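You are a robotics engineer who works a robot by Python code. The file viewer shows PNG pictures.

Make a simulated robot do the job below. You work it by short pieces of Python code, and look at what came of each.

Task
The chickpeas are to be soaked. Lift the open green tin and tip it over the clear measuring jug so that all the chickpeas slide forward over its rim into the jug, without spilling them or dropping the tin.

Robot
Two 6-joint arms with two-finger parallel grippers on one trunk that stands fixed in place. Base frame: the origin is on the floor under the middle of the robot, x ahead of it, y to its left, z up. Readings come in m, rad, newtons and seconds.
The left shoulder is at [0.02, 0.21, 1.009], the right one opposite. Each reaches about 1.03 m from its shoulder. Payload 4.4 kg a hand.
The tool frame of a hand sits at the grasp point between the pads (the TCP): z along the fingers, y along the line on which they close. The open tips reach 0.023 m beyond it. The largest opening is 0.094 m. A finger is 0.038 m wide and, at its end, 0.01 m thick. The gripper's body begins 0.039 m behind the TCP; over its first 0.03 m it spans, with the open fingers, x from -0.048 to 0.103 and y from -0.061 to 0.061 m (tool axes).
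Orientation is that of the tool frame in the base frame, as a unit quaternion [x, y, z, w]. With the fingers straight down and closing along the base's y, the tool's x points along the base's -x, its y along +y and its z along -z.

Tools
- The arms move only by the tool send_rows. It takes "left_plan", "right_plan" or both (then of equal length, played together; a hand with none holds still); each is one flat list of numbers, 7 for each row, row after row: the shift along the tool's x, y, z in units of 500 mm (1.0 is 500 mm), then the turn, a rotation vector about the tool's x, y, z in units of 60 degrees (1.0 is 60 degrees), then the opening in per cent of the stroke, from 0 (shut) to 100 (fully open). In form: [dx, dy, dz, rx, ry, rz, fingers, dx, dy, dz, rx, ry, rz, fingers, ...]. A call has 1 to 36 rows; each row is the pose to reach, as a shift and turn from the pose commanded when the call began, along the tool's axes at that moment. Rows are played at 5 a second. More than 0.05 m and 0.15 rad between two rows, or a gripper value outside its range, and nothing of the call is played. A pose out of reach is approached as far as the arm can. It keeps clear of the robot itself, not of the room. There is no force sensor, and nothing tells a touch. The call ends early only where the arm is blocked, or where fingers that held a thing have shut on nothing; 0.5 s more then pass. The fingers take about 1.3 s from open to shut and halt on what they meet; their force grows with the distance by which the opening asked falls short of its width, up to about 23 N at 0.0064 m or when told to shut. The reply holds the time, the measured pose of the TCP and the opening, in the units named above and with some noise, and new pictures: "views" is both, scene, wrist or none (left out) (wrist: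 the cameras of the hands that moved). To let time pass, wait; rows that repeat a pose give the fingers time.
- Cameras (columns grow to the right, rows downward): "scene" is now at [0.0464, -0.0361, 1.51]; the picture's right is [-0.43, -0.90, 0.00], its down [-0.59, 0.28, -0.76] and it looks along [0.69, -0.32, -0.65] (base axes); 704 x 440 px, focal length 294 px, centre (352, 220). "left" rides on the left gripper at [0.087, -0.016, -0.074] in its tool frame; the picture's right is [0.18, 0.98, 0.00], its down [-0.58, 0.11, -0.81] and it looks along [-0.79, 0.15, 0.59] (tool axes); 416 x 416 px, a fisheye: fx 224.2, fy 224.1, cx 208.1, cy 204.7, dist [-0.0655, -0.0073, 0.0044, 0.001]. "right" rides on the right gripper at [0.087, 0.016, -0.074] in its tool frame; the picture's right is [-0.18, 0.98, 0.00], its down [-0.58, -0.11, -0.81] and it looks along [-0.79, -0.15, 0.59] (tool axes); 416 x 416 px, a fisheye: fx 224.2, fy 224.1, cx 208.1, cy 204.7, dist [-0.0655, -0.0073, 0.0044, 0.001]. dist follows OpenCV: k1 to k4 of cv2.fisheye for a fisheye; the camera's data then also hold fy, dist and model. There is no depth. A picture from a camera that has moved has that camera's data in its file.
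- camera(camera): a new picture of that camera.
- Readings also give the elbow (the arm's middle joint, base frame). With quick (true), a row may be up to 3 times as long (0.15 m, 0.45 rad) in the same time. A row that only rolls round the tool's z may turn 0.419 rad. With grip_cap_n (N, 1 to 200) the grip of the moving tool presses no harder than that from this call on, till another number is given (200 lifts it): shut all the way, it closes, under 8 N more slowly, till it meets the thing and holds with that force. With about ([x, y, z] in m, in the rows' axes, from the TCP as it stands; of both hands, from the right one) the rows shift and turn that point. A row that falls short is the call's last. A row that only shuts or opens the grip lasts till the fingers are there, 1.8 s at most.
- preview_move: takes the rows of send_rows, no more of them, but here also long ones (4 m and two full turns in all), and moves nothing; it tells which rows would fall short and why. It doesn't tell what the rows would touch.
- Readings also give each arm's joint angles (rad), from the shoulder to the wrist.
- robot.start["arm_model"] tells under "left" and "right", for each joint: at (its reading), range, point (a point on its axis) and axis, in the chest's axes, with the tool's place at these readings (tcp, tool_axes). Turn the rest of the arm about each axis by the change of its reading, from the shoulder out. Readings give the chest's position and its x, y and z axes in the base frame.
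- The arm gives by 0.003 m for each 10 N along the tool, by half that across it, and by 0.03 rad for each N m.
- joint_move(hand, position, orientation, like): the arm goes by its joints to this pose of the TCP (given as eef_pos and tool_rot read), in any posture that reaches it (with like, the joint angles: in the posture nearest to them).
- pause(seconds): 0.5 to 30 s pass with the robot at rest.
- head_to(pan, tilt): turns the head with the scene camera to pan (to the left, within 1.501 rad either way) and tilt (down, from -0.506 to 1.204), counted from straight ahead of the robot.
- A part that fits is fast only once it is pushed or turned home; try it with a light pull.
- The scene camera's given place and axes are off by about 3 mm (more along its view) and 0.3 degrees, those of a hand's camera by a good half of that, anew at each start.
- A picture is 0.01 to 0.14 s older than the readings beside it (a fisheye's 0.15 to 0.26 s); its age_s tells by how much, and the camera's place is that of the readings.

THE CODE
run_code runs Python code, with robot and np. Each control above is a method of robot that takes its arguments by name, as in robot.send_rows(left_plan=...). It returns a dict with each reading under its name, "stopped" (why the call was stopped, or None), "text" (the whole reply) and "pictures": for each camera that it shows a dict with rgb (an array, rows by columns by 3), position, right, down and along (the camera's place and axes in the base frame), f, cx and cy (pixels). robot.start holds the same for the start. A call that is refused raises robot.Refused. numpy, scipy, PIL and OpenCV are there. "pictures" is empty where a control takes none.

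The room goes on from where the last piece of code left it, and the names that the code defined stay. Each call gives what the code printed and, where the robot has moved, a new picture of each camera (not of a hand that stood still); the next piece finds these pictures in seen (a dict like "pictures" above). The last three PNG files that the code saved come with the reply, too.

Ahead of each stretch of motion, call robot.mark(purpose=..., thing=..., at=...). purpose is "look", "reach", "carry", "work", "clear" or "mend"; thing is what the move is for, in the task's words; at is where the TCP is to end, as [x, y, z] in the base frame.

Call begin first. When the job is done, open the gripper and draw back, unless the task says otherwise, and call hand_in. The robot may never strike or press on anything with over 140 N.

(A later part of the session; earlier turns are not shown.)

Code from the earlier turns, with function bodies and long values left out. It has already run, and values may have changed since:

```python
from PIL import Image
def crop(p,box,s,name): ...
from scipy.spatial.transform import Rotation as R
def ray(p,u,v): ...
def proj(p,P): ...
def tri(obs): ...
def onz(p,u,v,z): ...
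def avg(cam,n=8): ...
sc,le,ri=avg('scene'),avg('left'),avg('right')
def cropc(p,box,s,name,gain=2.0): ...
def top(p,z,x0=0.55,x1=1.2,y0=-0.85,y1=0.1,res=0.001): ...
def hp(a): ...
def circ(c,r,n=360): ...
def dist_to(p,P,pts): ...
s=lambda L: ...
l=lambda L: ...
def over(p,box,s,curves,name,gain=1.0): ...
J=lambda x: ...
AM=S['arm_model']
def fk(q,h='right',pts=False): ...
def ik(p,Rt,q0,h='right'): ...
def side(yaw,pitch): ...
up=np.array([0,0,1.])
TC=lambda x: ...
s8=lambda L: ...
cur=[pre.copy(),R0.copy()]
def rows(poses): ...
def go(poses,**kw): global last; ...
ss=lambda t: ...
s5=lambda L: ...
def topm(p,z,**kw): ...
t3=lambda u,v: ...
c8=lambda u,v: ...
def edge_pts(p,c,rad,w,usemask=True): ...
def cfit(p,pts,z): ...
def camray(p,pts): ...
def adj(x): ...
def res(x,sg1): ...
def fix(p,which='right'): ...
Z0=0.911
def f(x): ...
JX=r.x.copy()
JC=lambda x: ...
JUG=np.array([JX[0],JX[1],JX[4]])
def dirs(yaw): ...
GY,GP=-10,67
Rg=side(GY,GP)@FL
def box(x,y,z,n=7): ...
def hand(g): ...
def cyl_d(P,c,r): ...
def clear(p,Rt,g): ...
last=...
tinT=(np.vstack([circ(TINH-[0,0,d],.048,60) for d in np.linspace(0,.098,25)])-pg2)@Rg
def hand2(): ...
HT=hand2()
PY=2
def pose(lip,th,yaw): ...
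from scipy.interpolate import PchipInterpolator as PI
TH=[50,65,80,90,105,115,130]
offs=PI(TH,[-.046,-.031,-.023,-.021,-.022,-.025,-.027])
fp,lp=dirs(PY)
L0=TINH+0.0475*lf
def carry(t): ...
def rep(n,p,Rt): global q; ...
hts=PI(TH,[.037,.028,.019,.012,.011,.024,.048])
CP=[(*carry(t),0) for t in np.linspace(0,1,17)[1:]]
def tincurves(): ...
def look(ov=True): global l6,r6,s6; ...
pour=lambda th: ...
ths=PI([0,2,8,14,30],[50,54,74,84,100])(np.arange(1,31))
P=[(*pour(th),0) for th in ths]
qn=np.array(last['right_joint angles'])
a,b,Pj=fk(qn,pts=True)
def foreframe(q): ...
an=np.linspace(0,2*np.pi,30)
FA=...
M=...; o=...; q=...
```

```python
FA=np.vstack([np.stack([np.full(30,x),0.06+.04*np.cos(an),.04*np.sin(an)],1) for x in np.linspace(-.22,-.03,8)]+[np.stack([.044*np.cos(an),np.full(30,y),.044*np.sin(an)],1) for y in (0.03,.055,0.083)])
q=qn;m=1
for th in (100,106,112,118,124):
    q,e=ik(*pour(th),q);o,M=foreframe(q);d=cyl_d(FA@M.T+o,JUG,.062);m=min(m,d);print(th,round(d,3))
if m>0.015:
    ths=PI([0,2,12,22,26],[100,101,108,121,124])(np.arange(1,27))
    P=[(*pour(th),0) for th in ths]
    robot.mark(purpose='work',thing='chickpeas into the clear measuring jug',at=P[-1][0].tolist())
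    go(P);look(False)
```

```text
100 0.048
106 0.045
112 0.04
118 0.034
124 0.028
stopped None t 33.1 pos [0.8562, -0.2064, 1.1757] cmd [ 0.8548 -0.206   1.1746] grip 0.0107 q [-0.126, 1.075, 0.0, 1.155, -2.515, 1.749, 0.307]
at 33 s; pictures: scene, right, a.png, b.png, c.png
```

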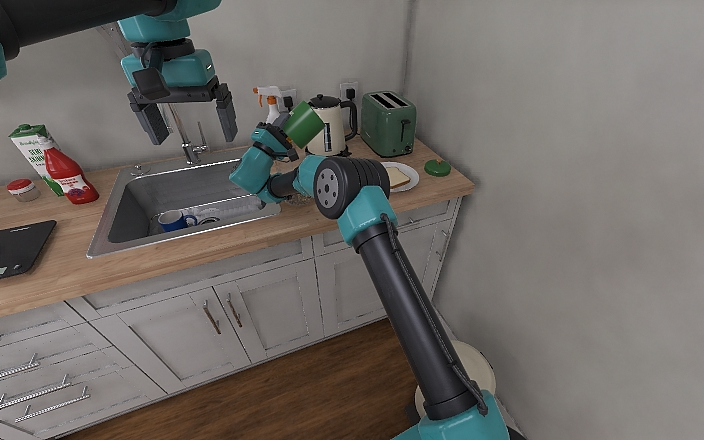

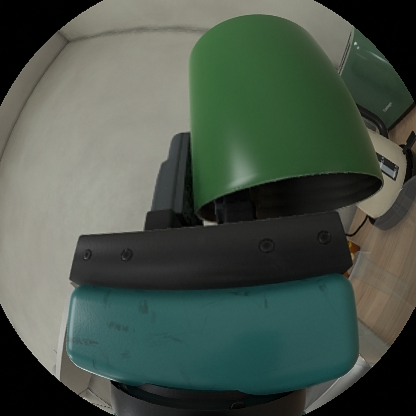

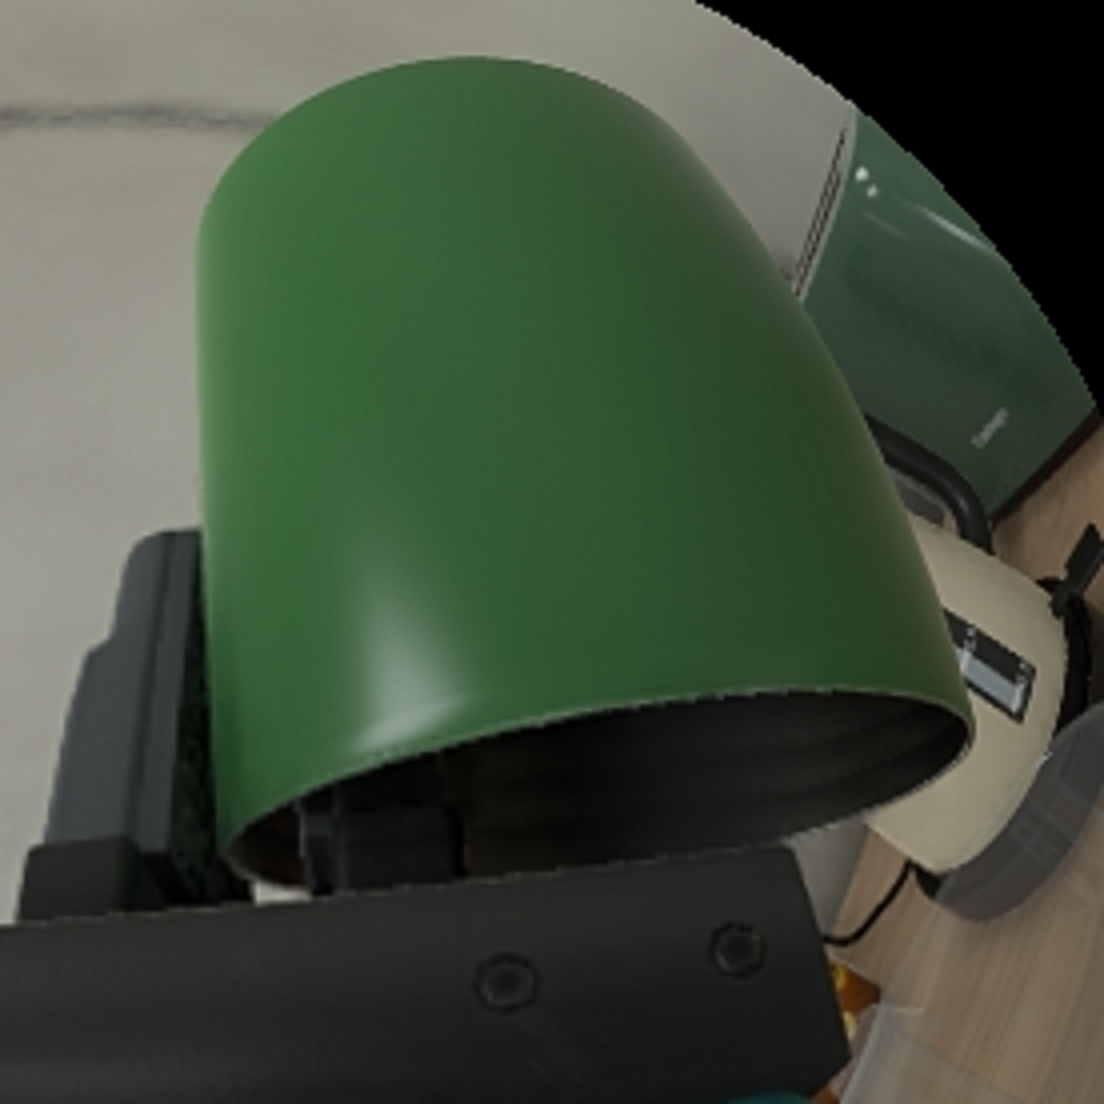

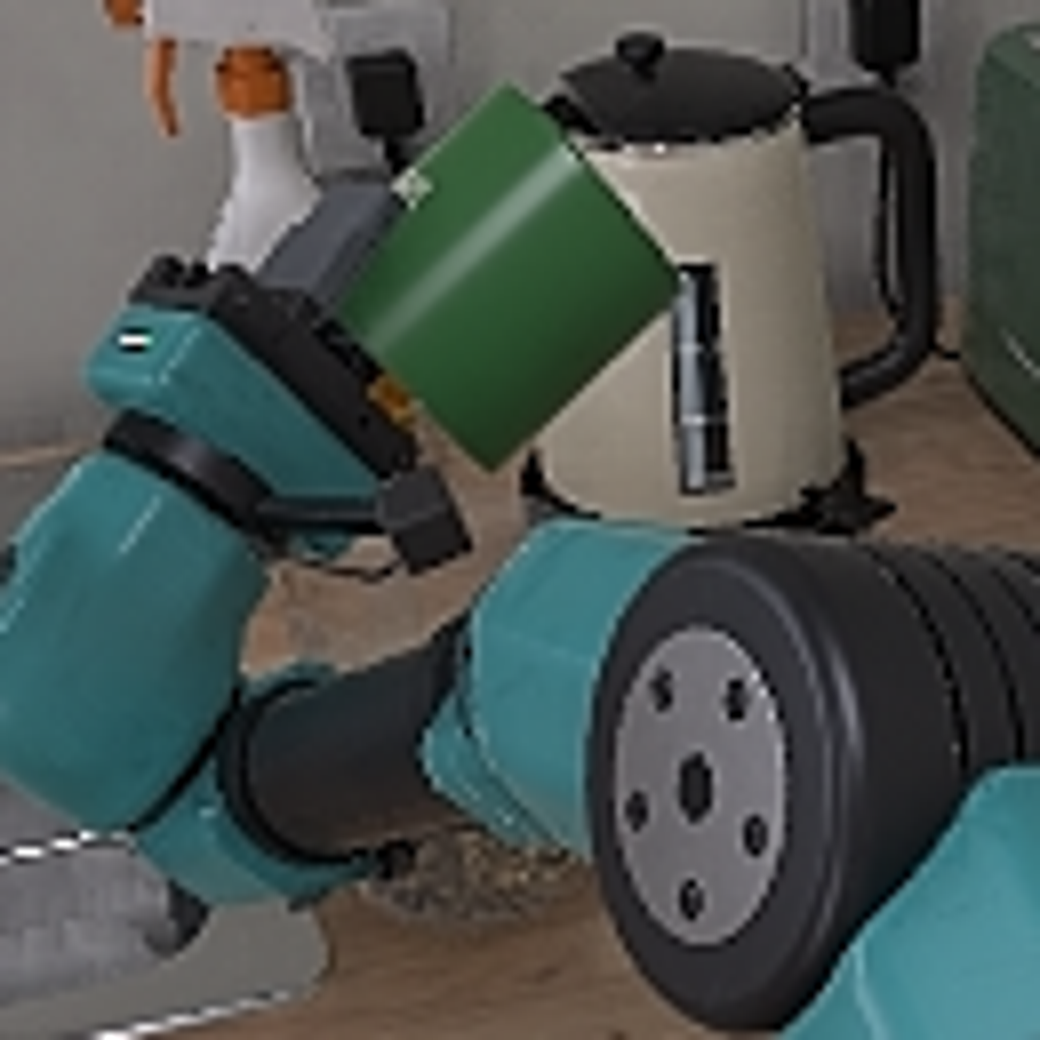

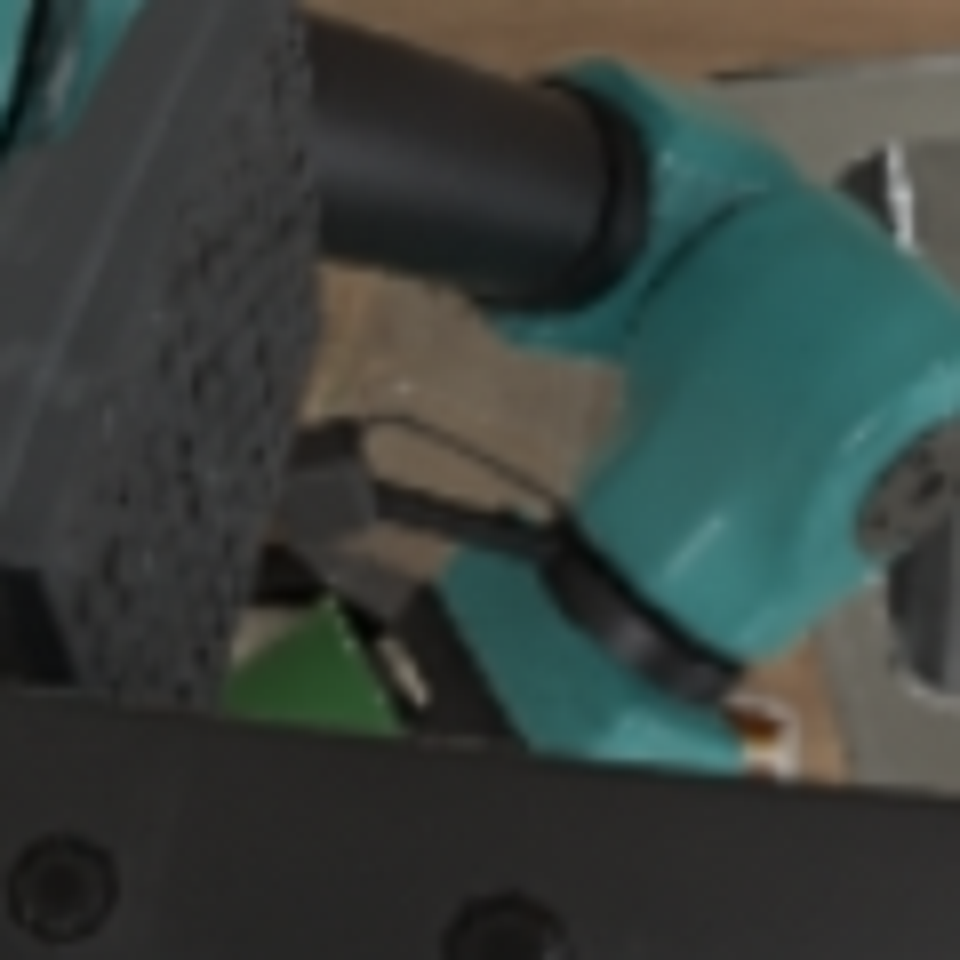

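```python
La=JUG+[-0.0012,0,0]+float(offs(124))*lp+float(hts(124))*up
Lend=L0+[0,0,0.0003]
N=30;P=[];q=np.array(last['right_joint angles']);m=1
for i in range(1,N+1):
    th=124*(1-ss(min(1,i/25)))
    s_=ss(np.clip((i-7)/17,0,1));lip=La+(Lend-La)*s_;lip[2]=La[2]+(Lend[2]-La[2])*ss(np.clip((i-14)/16,0,1))
    p,Rt=pose(lip,th,PY+(GY-PY)*ss(np.clip((i-5)/17,0,1)));P.append((p,Rt,0))
    q,e=ik(p,Rt,q);T=tinT@Rt.T+p;o,M=foreframe(q)
    c=[cyl_d(T,JUG,.061),cyl_d(HT@Rt.T+p,JUG,.063),cyl_d(FA@M.T+o,JUG,.062)];m=min(m,c[0],c[2])
    if i%3==0: print(i,round(th),q.round(2),round(e,4),np.round(c,3),round(T[:,2].min()-Z0,3))
pv=robot.preview_move(right_plan=rows(P))['text'];print(m,pv)
if m>0.015 and 'every row is in reach' in pv:
    robot.mark(purpose='carry',thing='open green tin',at=P[-1][0].tolist())
    go(P);look(False)
```

```text
3 119 [-0.14  1.06  0.    1.16 -2.44  1.72  0.34] 0.0 [0.037 0.017 0.032] 0.179
6 106 [-0.16  1.02  0.    1.16 -2.23  1.64  0.41] 0.0 [0.037 0.039 0.043] 0.179
9 87 [-0.17  0.98  0.    1.13 -1.94  1.5   0.46] 0.0 [0.036 0.066 0.063] 0.174
12 66 [-0.15  0.95  0.    1.03 -1.6   1.35  0.45] 0.0 [0.027 0.069 0.088] 0.139
15 44 [-0.11  0.94  0.    0.91 -1.23  1.23  0.39] 0.0 [0.027 0.066 0.114] 0.107
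18 24 [-0.04  0.95  0.    0.81 -0.88  1.13  0.32] 0.0 [0.031 0.061 0.117] 0.077
21 9 [ 0.03  0.98  0.    0.75 -0.6   1.06  0.25] 0.0 [0.04  0.062 0.107] 0.05
24 1 [ 0.07  1.    0.    0.74 -0.44  1.    0.2 ] 0.0 [0.047 0.065 0.094] 0.026
27 0 [ 0.08  1.    0.    0.78 -0.44  0.96  0.21] 0.0 [0.047 0.064 0.08 ] 0.008
30 0 [ 0.08  1.    0.    0.79 -0.44  0.94  0.21] 0.0 [0.047 0.064 0.075] 0.001
0.02572082729030566 every row is in reach
stopped None t 39.3 pos [0.8746, -0.4125, 0.9936] cmd [ 0.8735 -0.4128  0.9933] grip 0.0107 q [0.082, 1.004, 0.0, 0.791, -0.445, 0.939, 0.213]
at 39 s; pictures: scene, right, a.png, b.png, c.png
```

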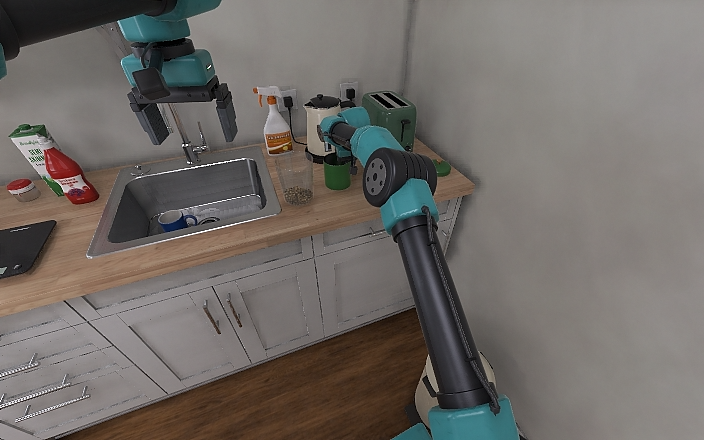

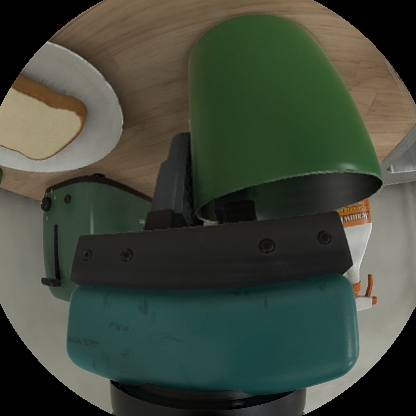

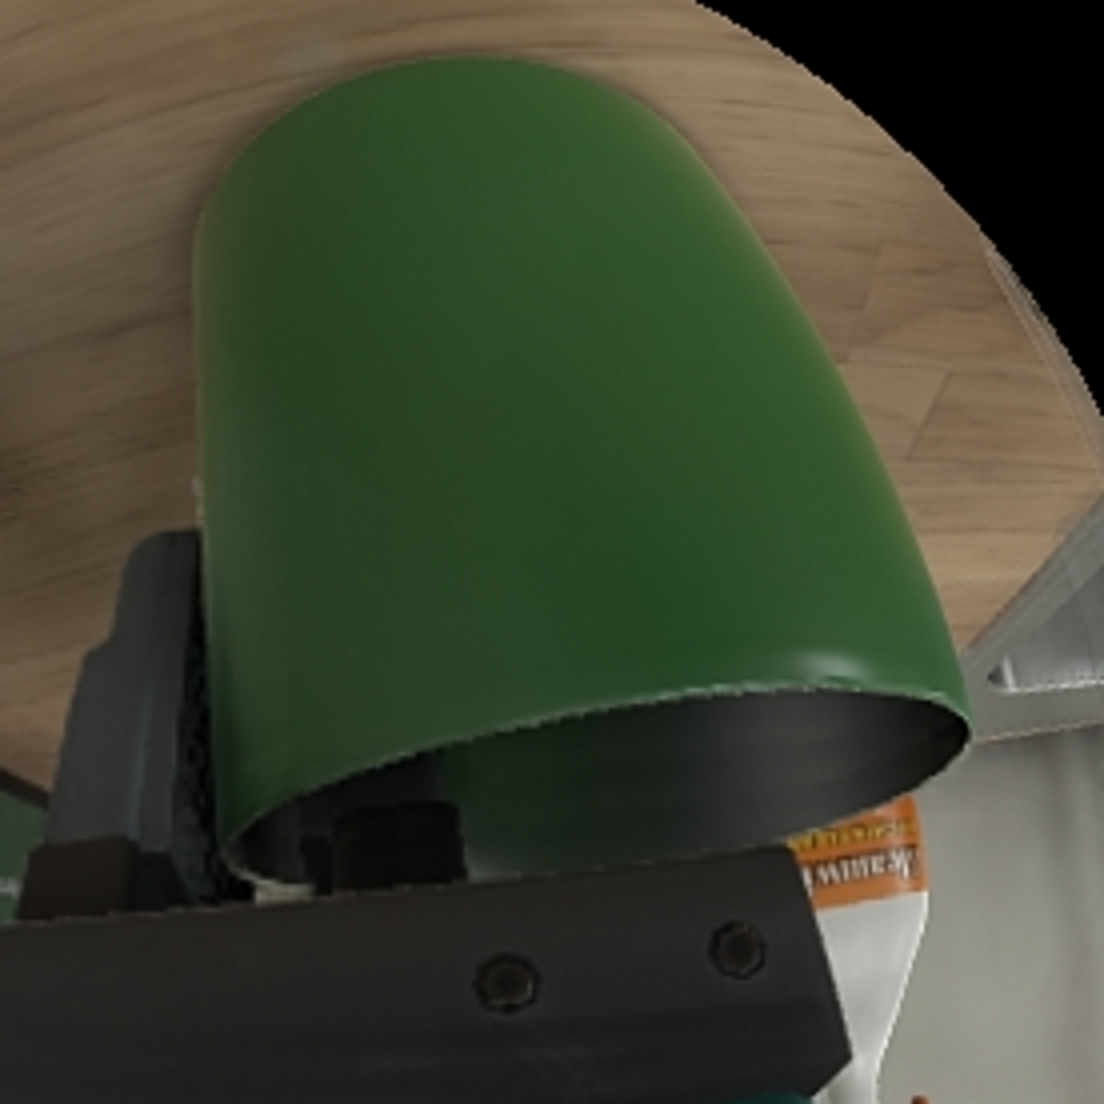

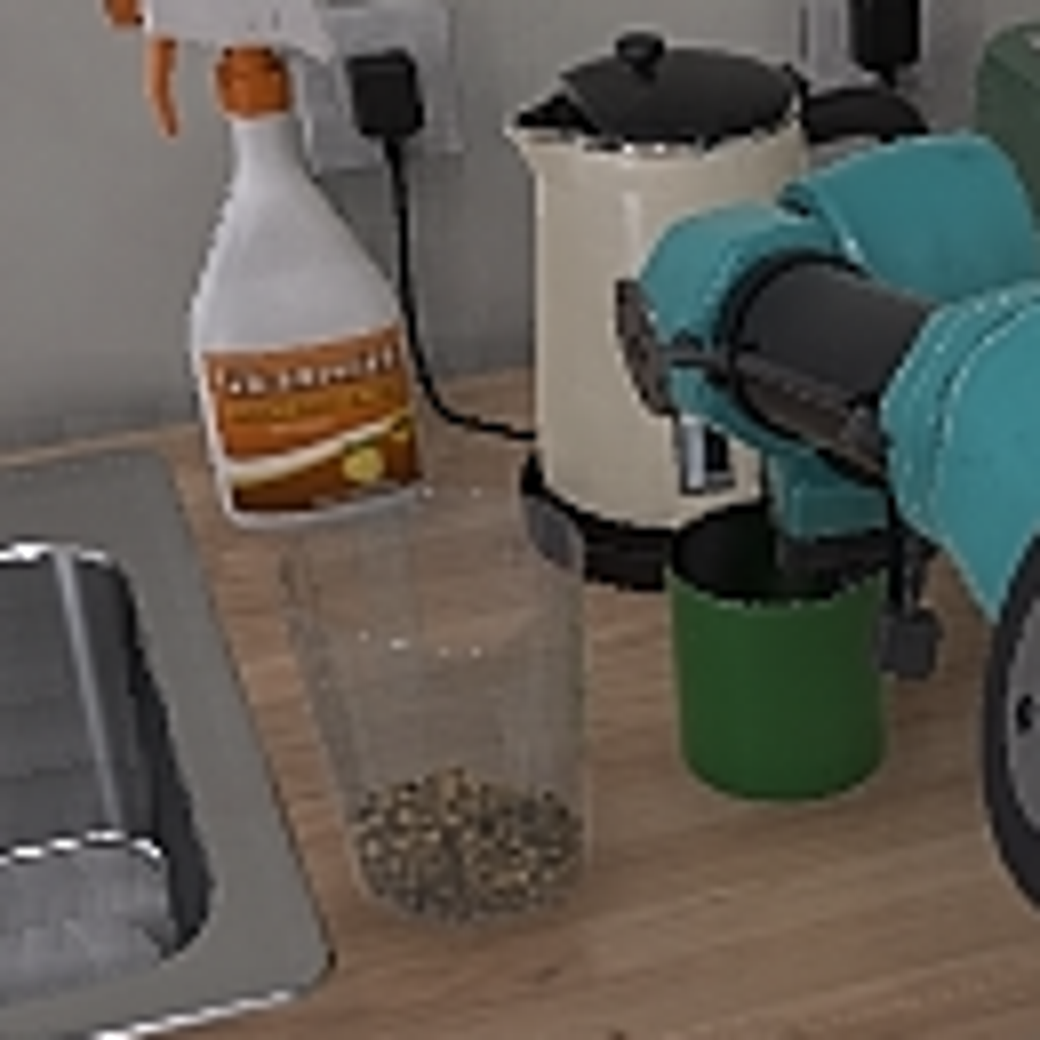

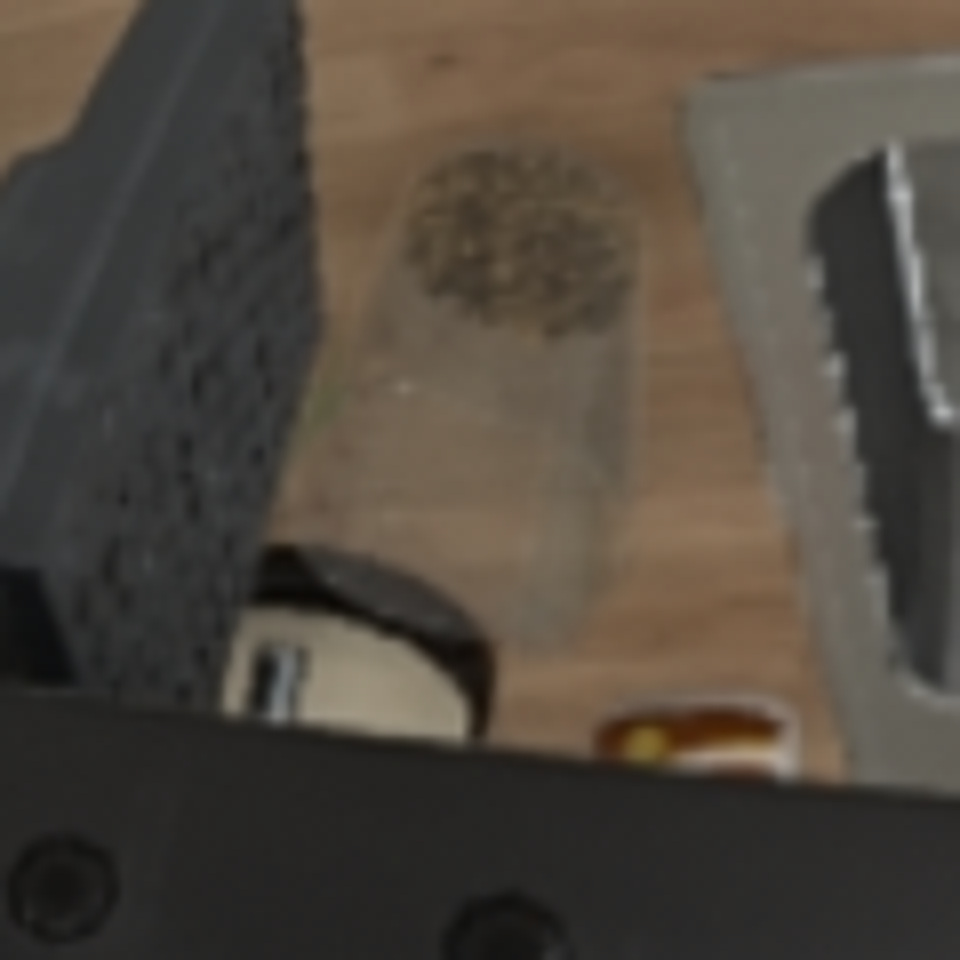

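```python
p0=cur[0].copy();pe=np.array([0.82,-0.395,1.21])
P=[(p0,Rg,36)];q=np.array(last['right_joint angles'])
for t in np.linspace(0,1,13)[1:]:
    s_=ss(t);p=p0+(pe-p0)*s_;p[1]=p0[1]+(pe[1]-p0[1])*s_**2;g=36+64*np.clip((p[2]-1.06)/0.13,0,1);P.append((p,Rg,g));q,e=ik(p,Rg,q)
print(q,e)
pv=robot.preview_move(right_plan=rows(P))['text'];print(pv)
if 'every row is in reach' in pv:
    robot.mark(purpose='clear',thing='open green tin',at=pe.tolist())
    go(P)
    r7,s7,l7=avg('right',4),avg('scene',4),avg('left',4)
    a=(255*(r7['rgb'][0:150,130:380]/255.)**0.6).astype(np.uint8);Image.fromarray(a).resize((1250,750),Image.BICUBIC).save('a.png')
    crop(s7,(80,120,400,270),4,'b.png')
    d=np.abs(s7['rgb'].astype(float)-sc['rgb']).max(2);d2=np.abs(l7['rgb'].astype(float)-le['rgb']).max(2)
    Image.fromarray(np.clip(np.hstack([d[:416],d2])*6,0,255).astype(np.uint8)).save('c.png')
```

```text
[-0.0367  0.8236  0.      0.6262 -0.4201  1.3012  0.1722] 9.907364040760376e-09
every row is in reach
stopped None t 42.7 pos [0.8212, -0.3962, 1.2093] cmd [ 0.82  -0.395  1.21 ] grip 0.0941 q [-0.035, 0.831, 0.0, 0.607, -0.415, 1.312, 0.169]
at 43 s; pictures: scene, right, a.png, b.png, c.png
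```

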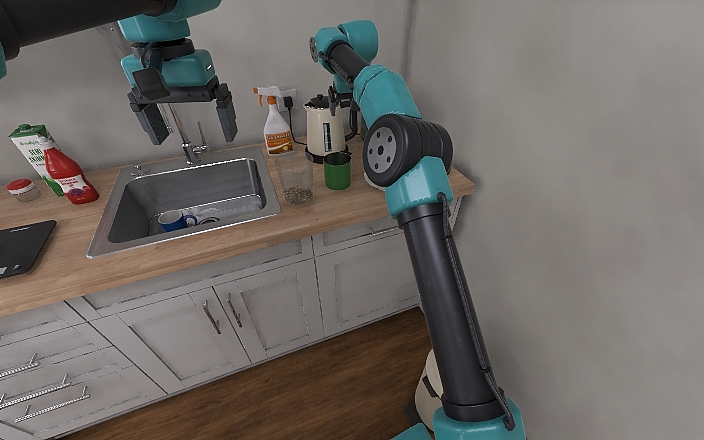

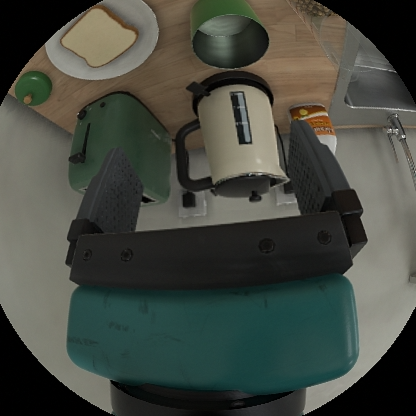

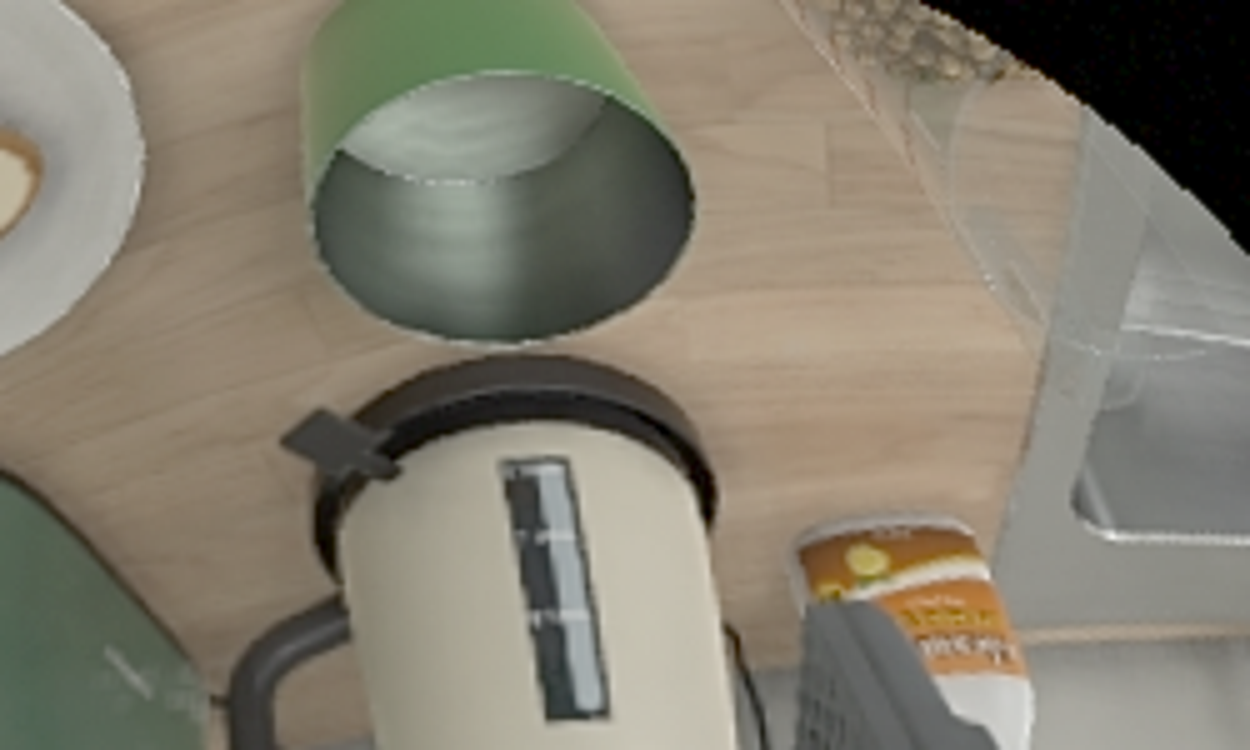

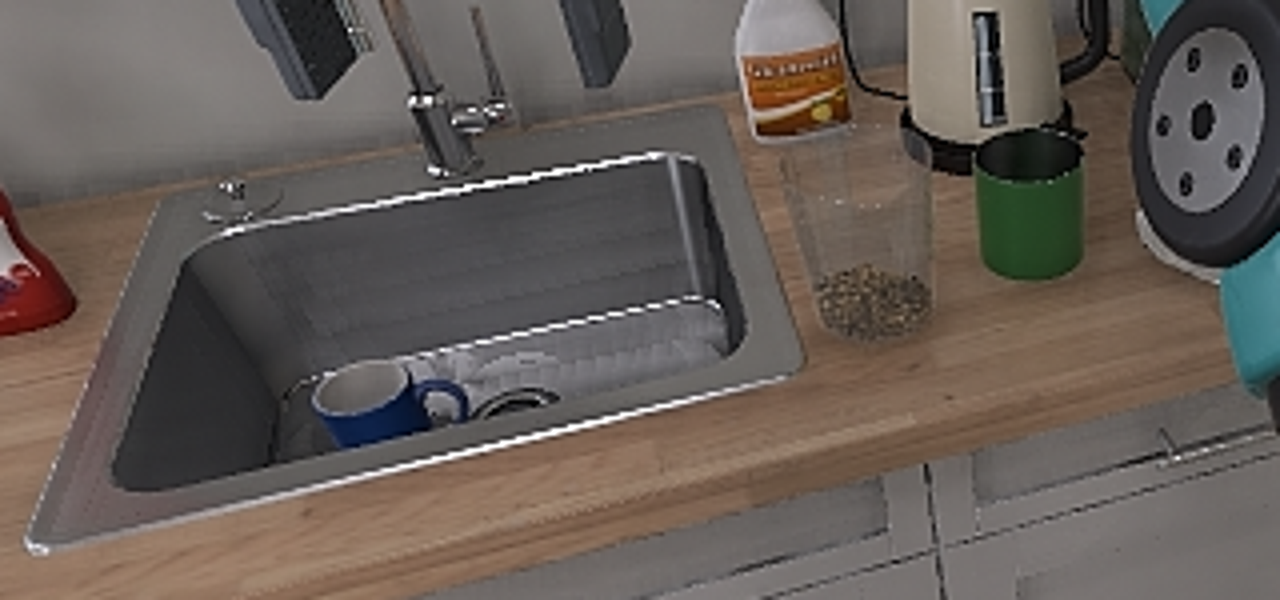

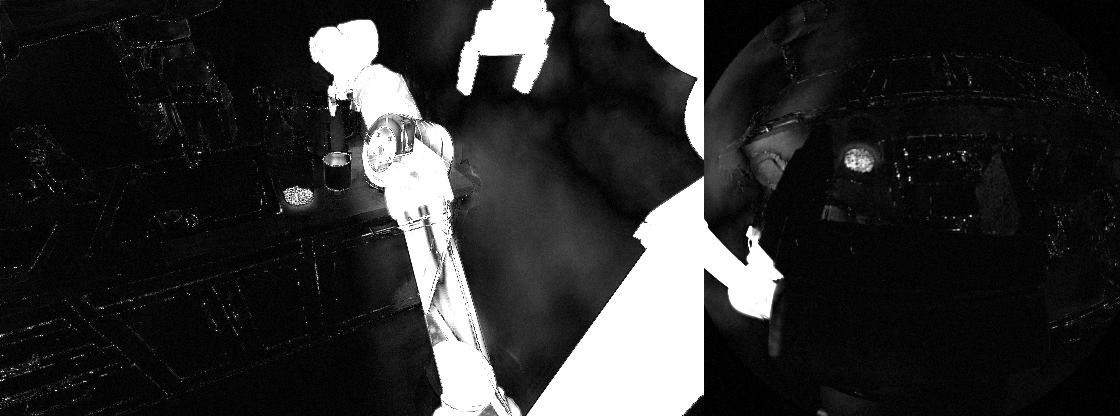

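Request:
hand_in()

```text
Handed in.
```

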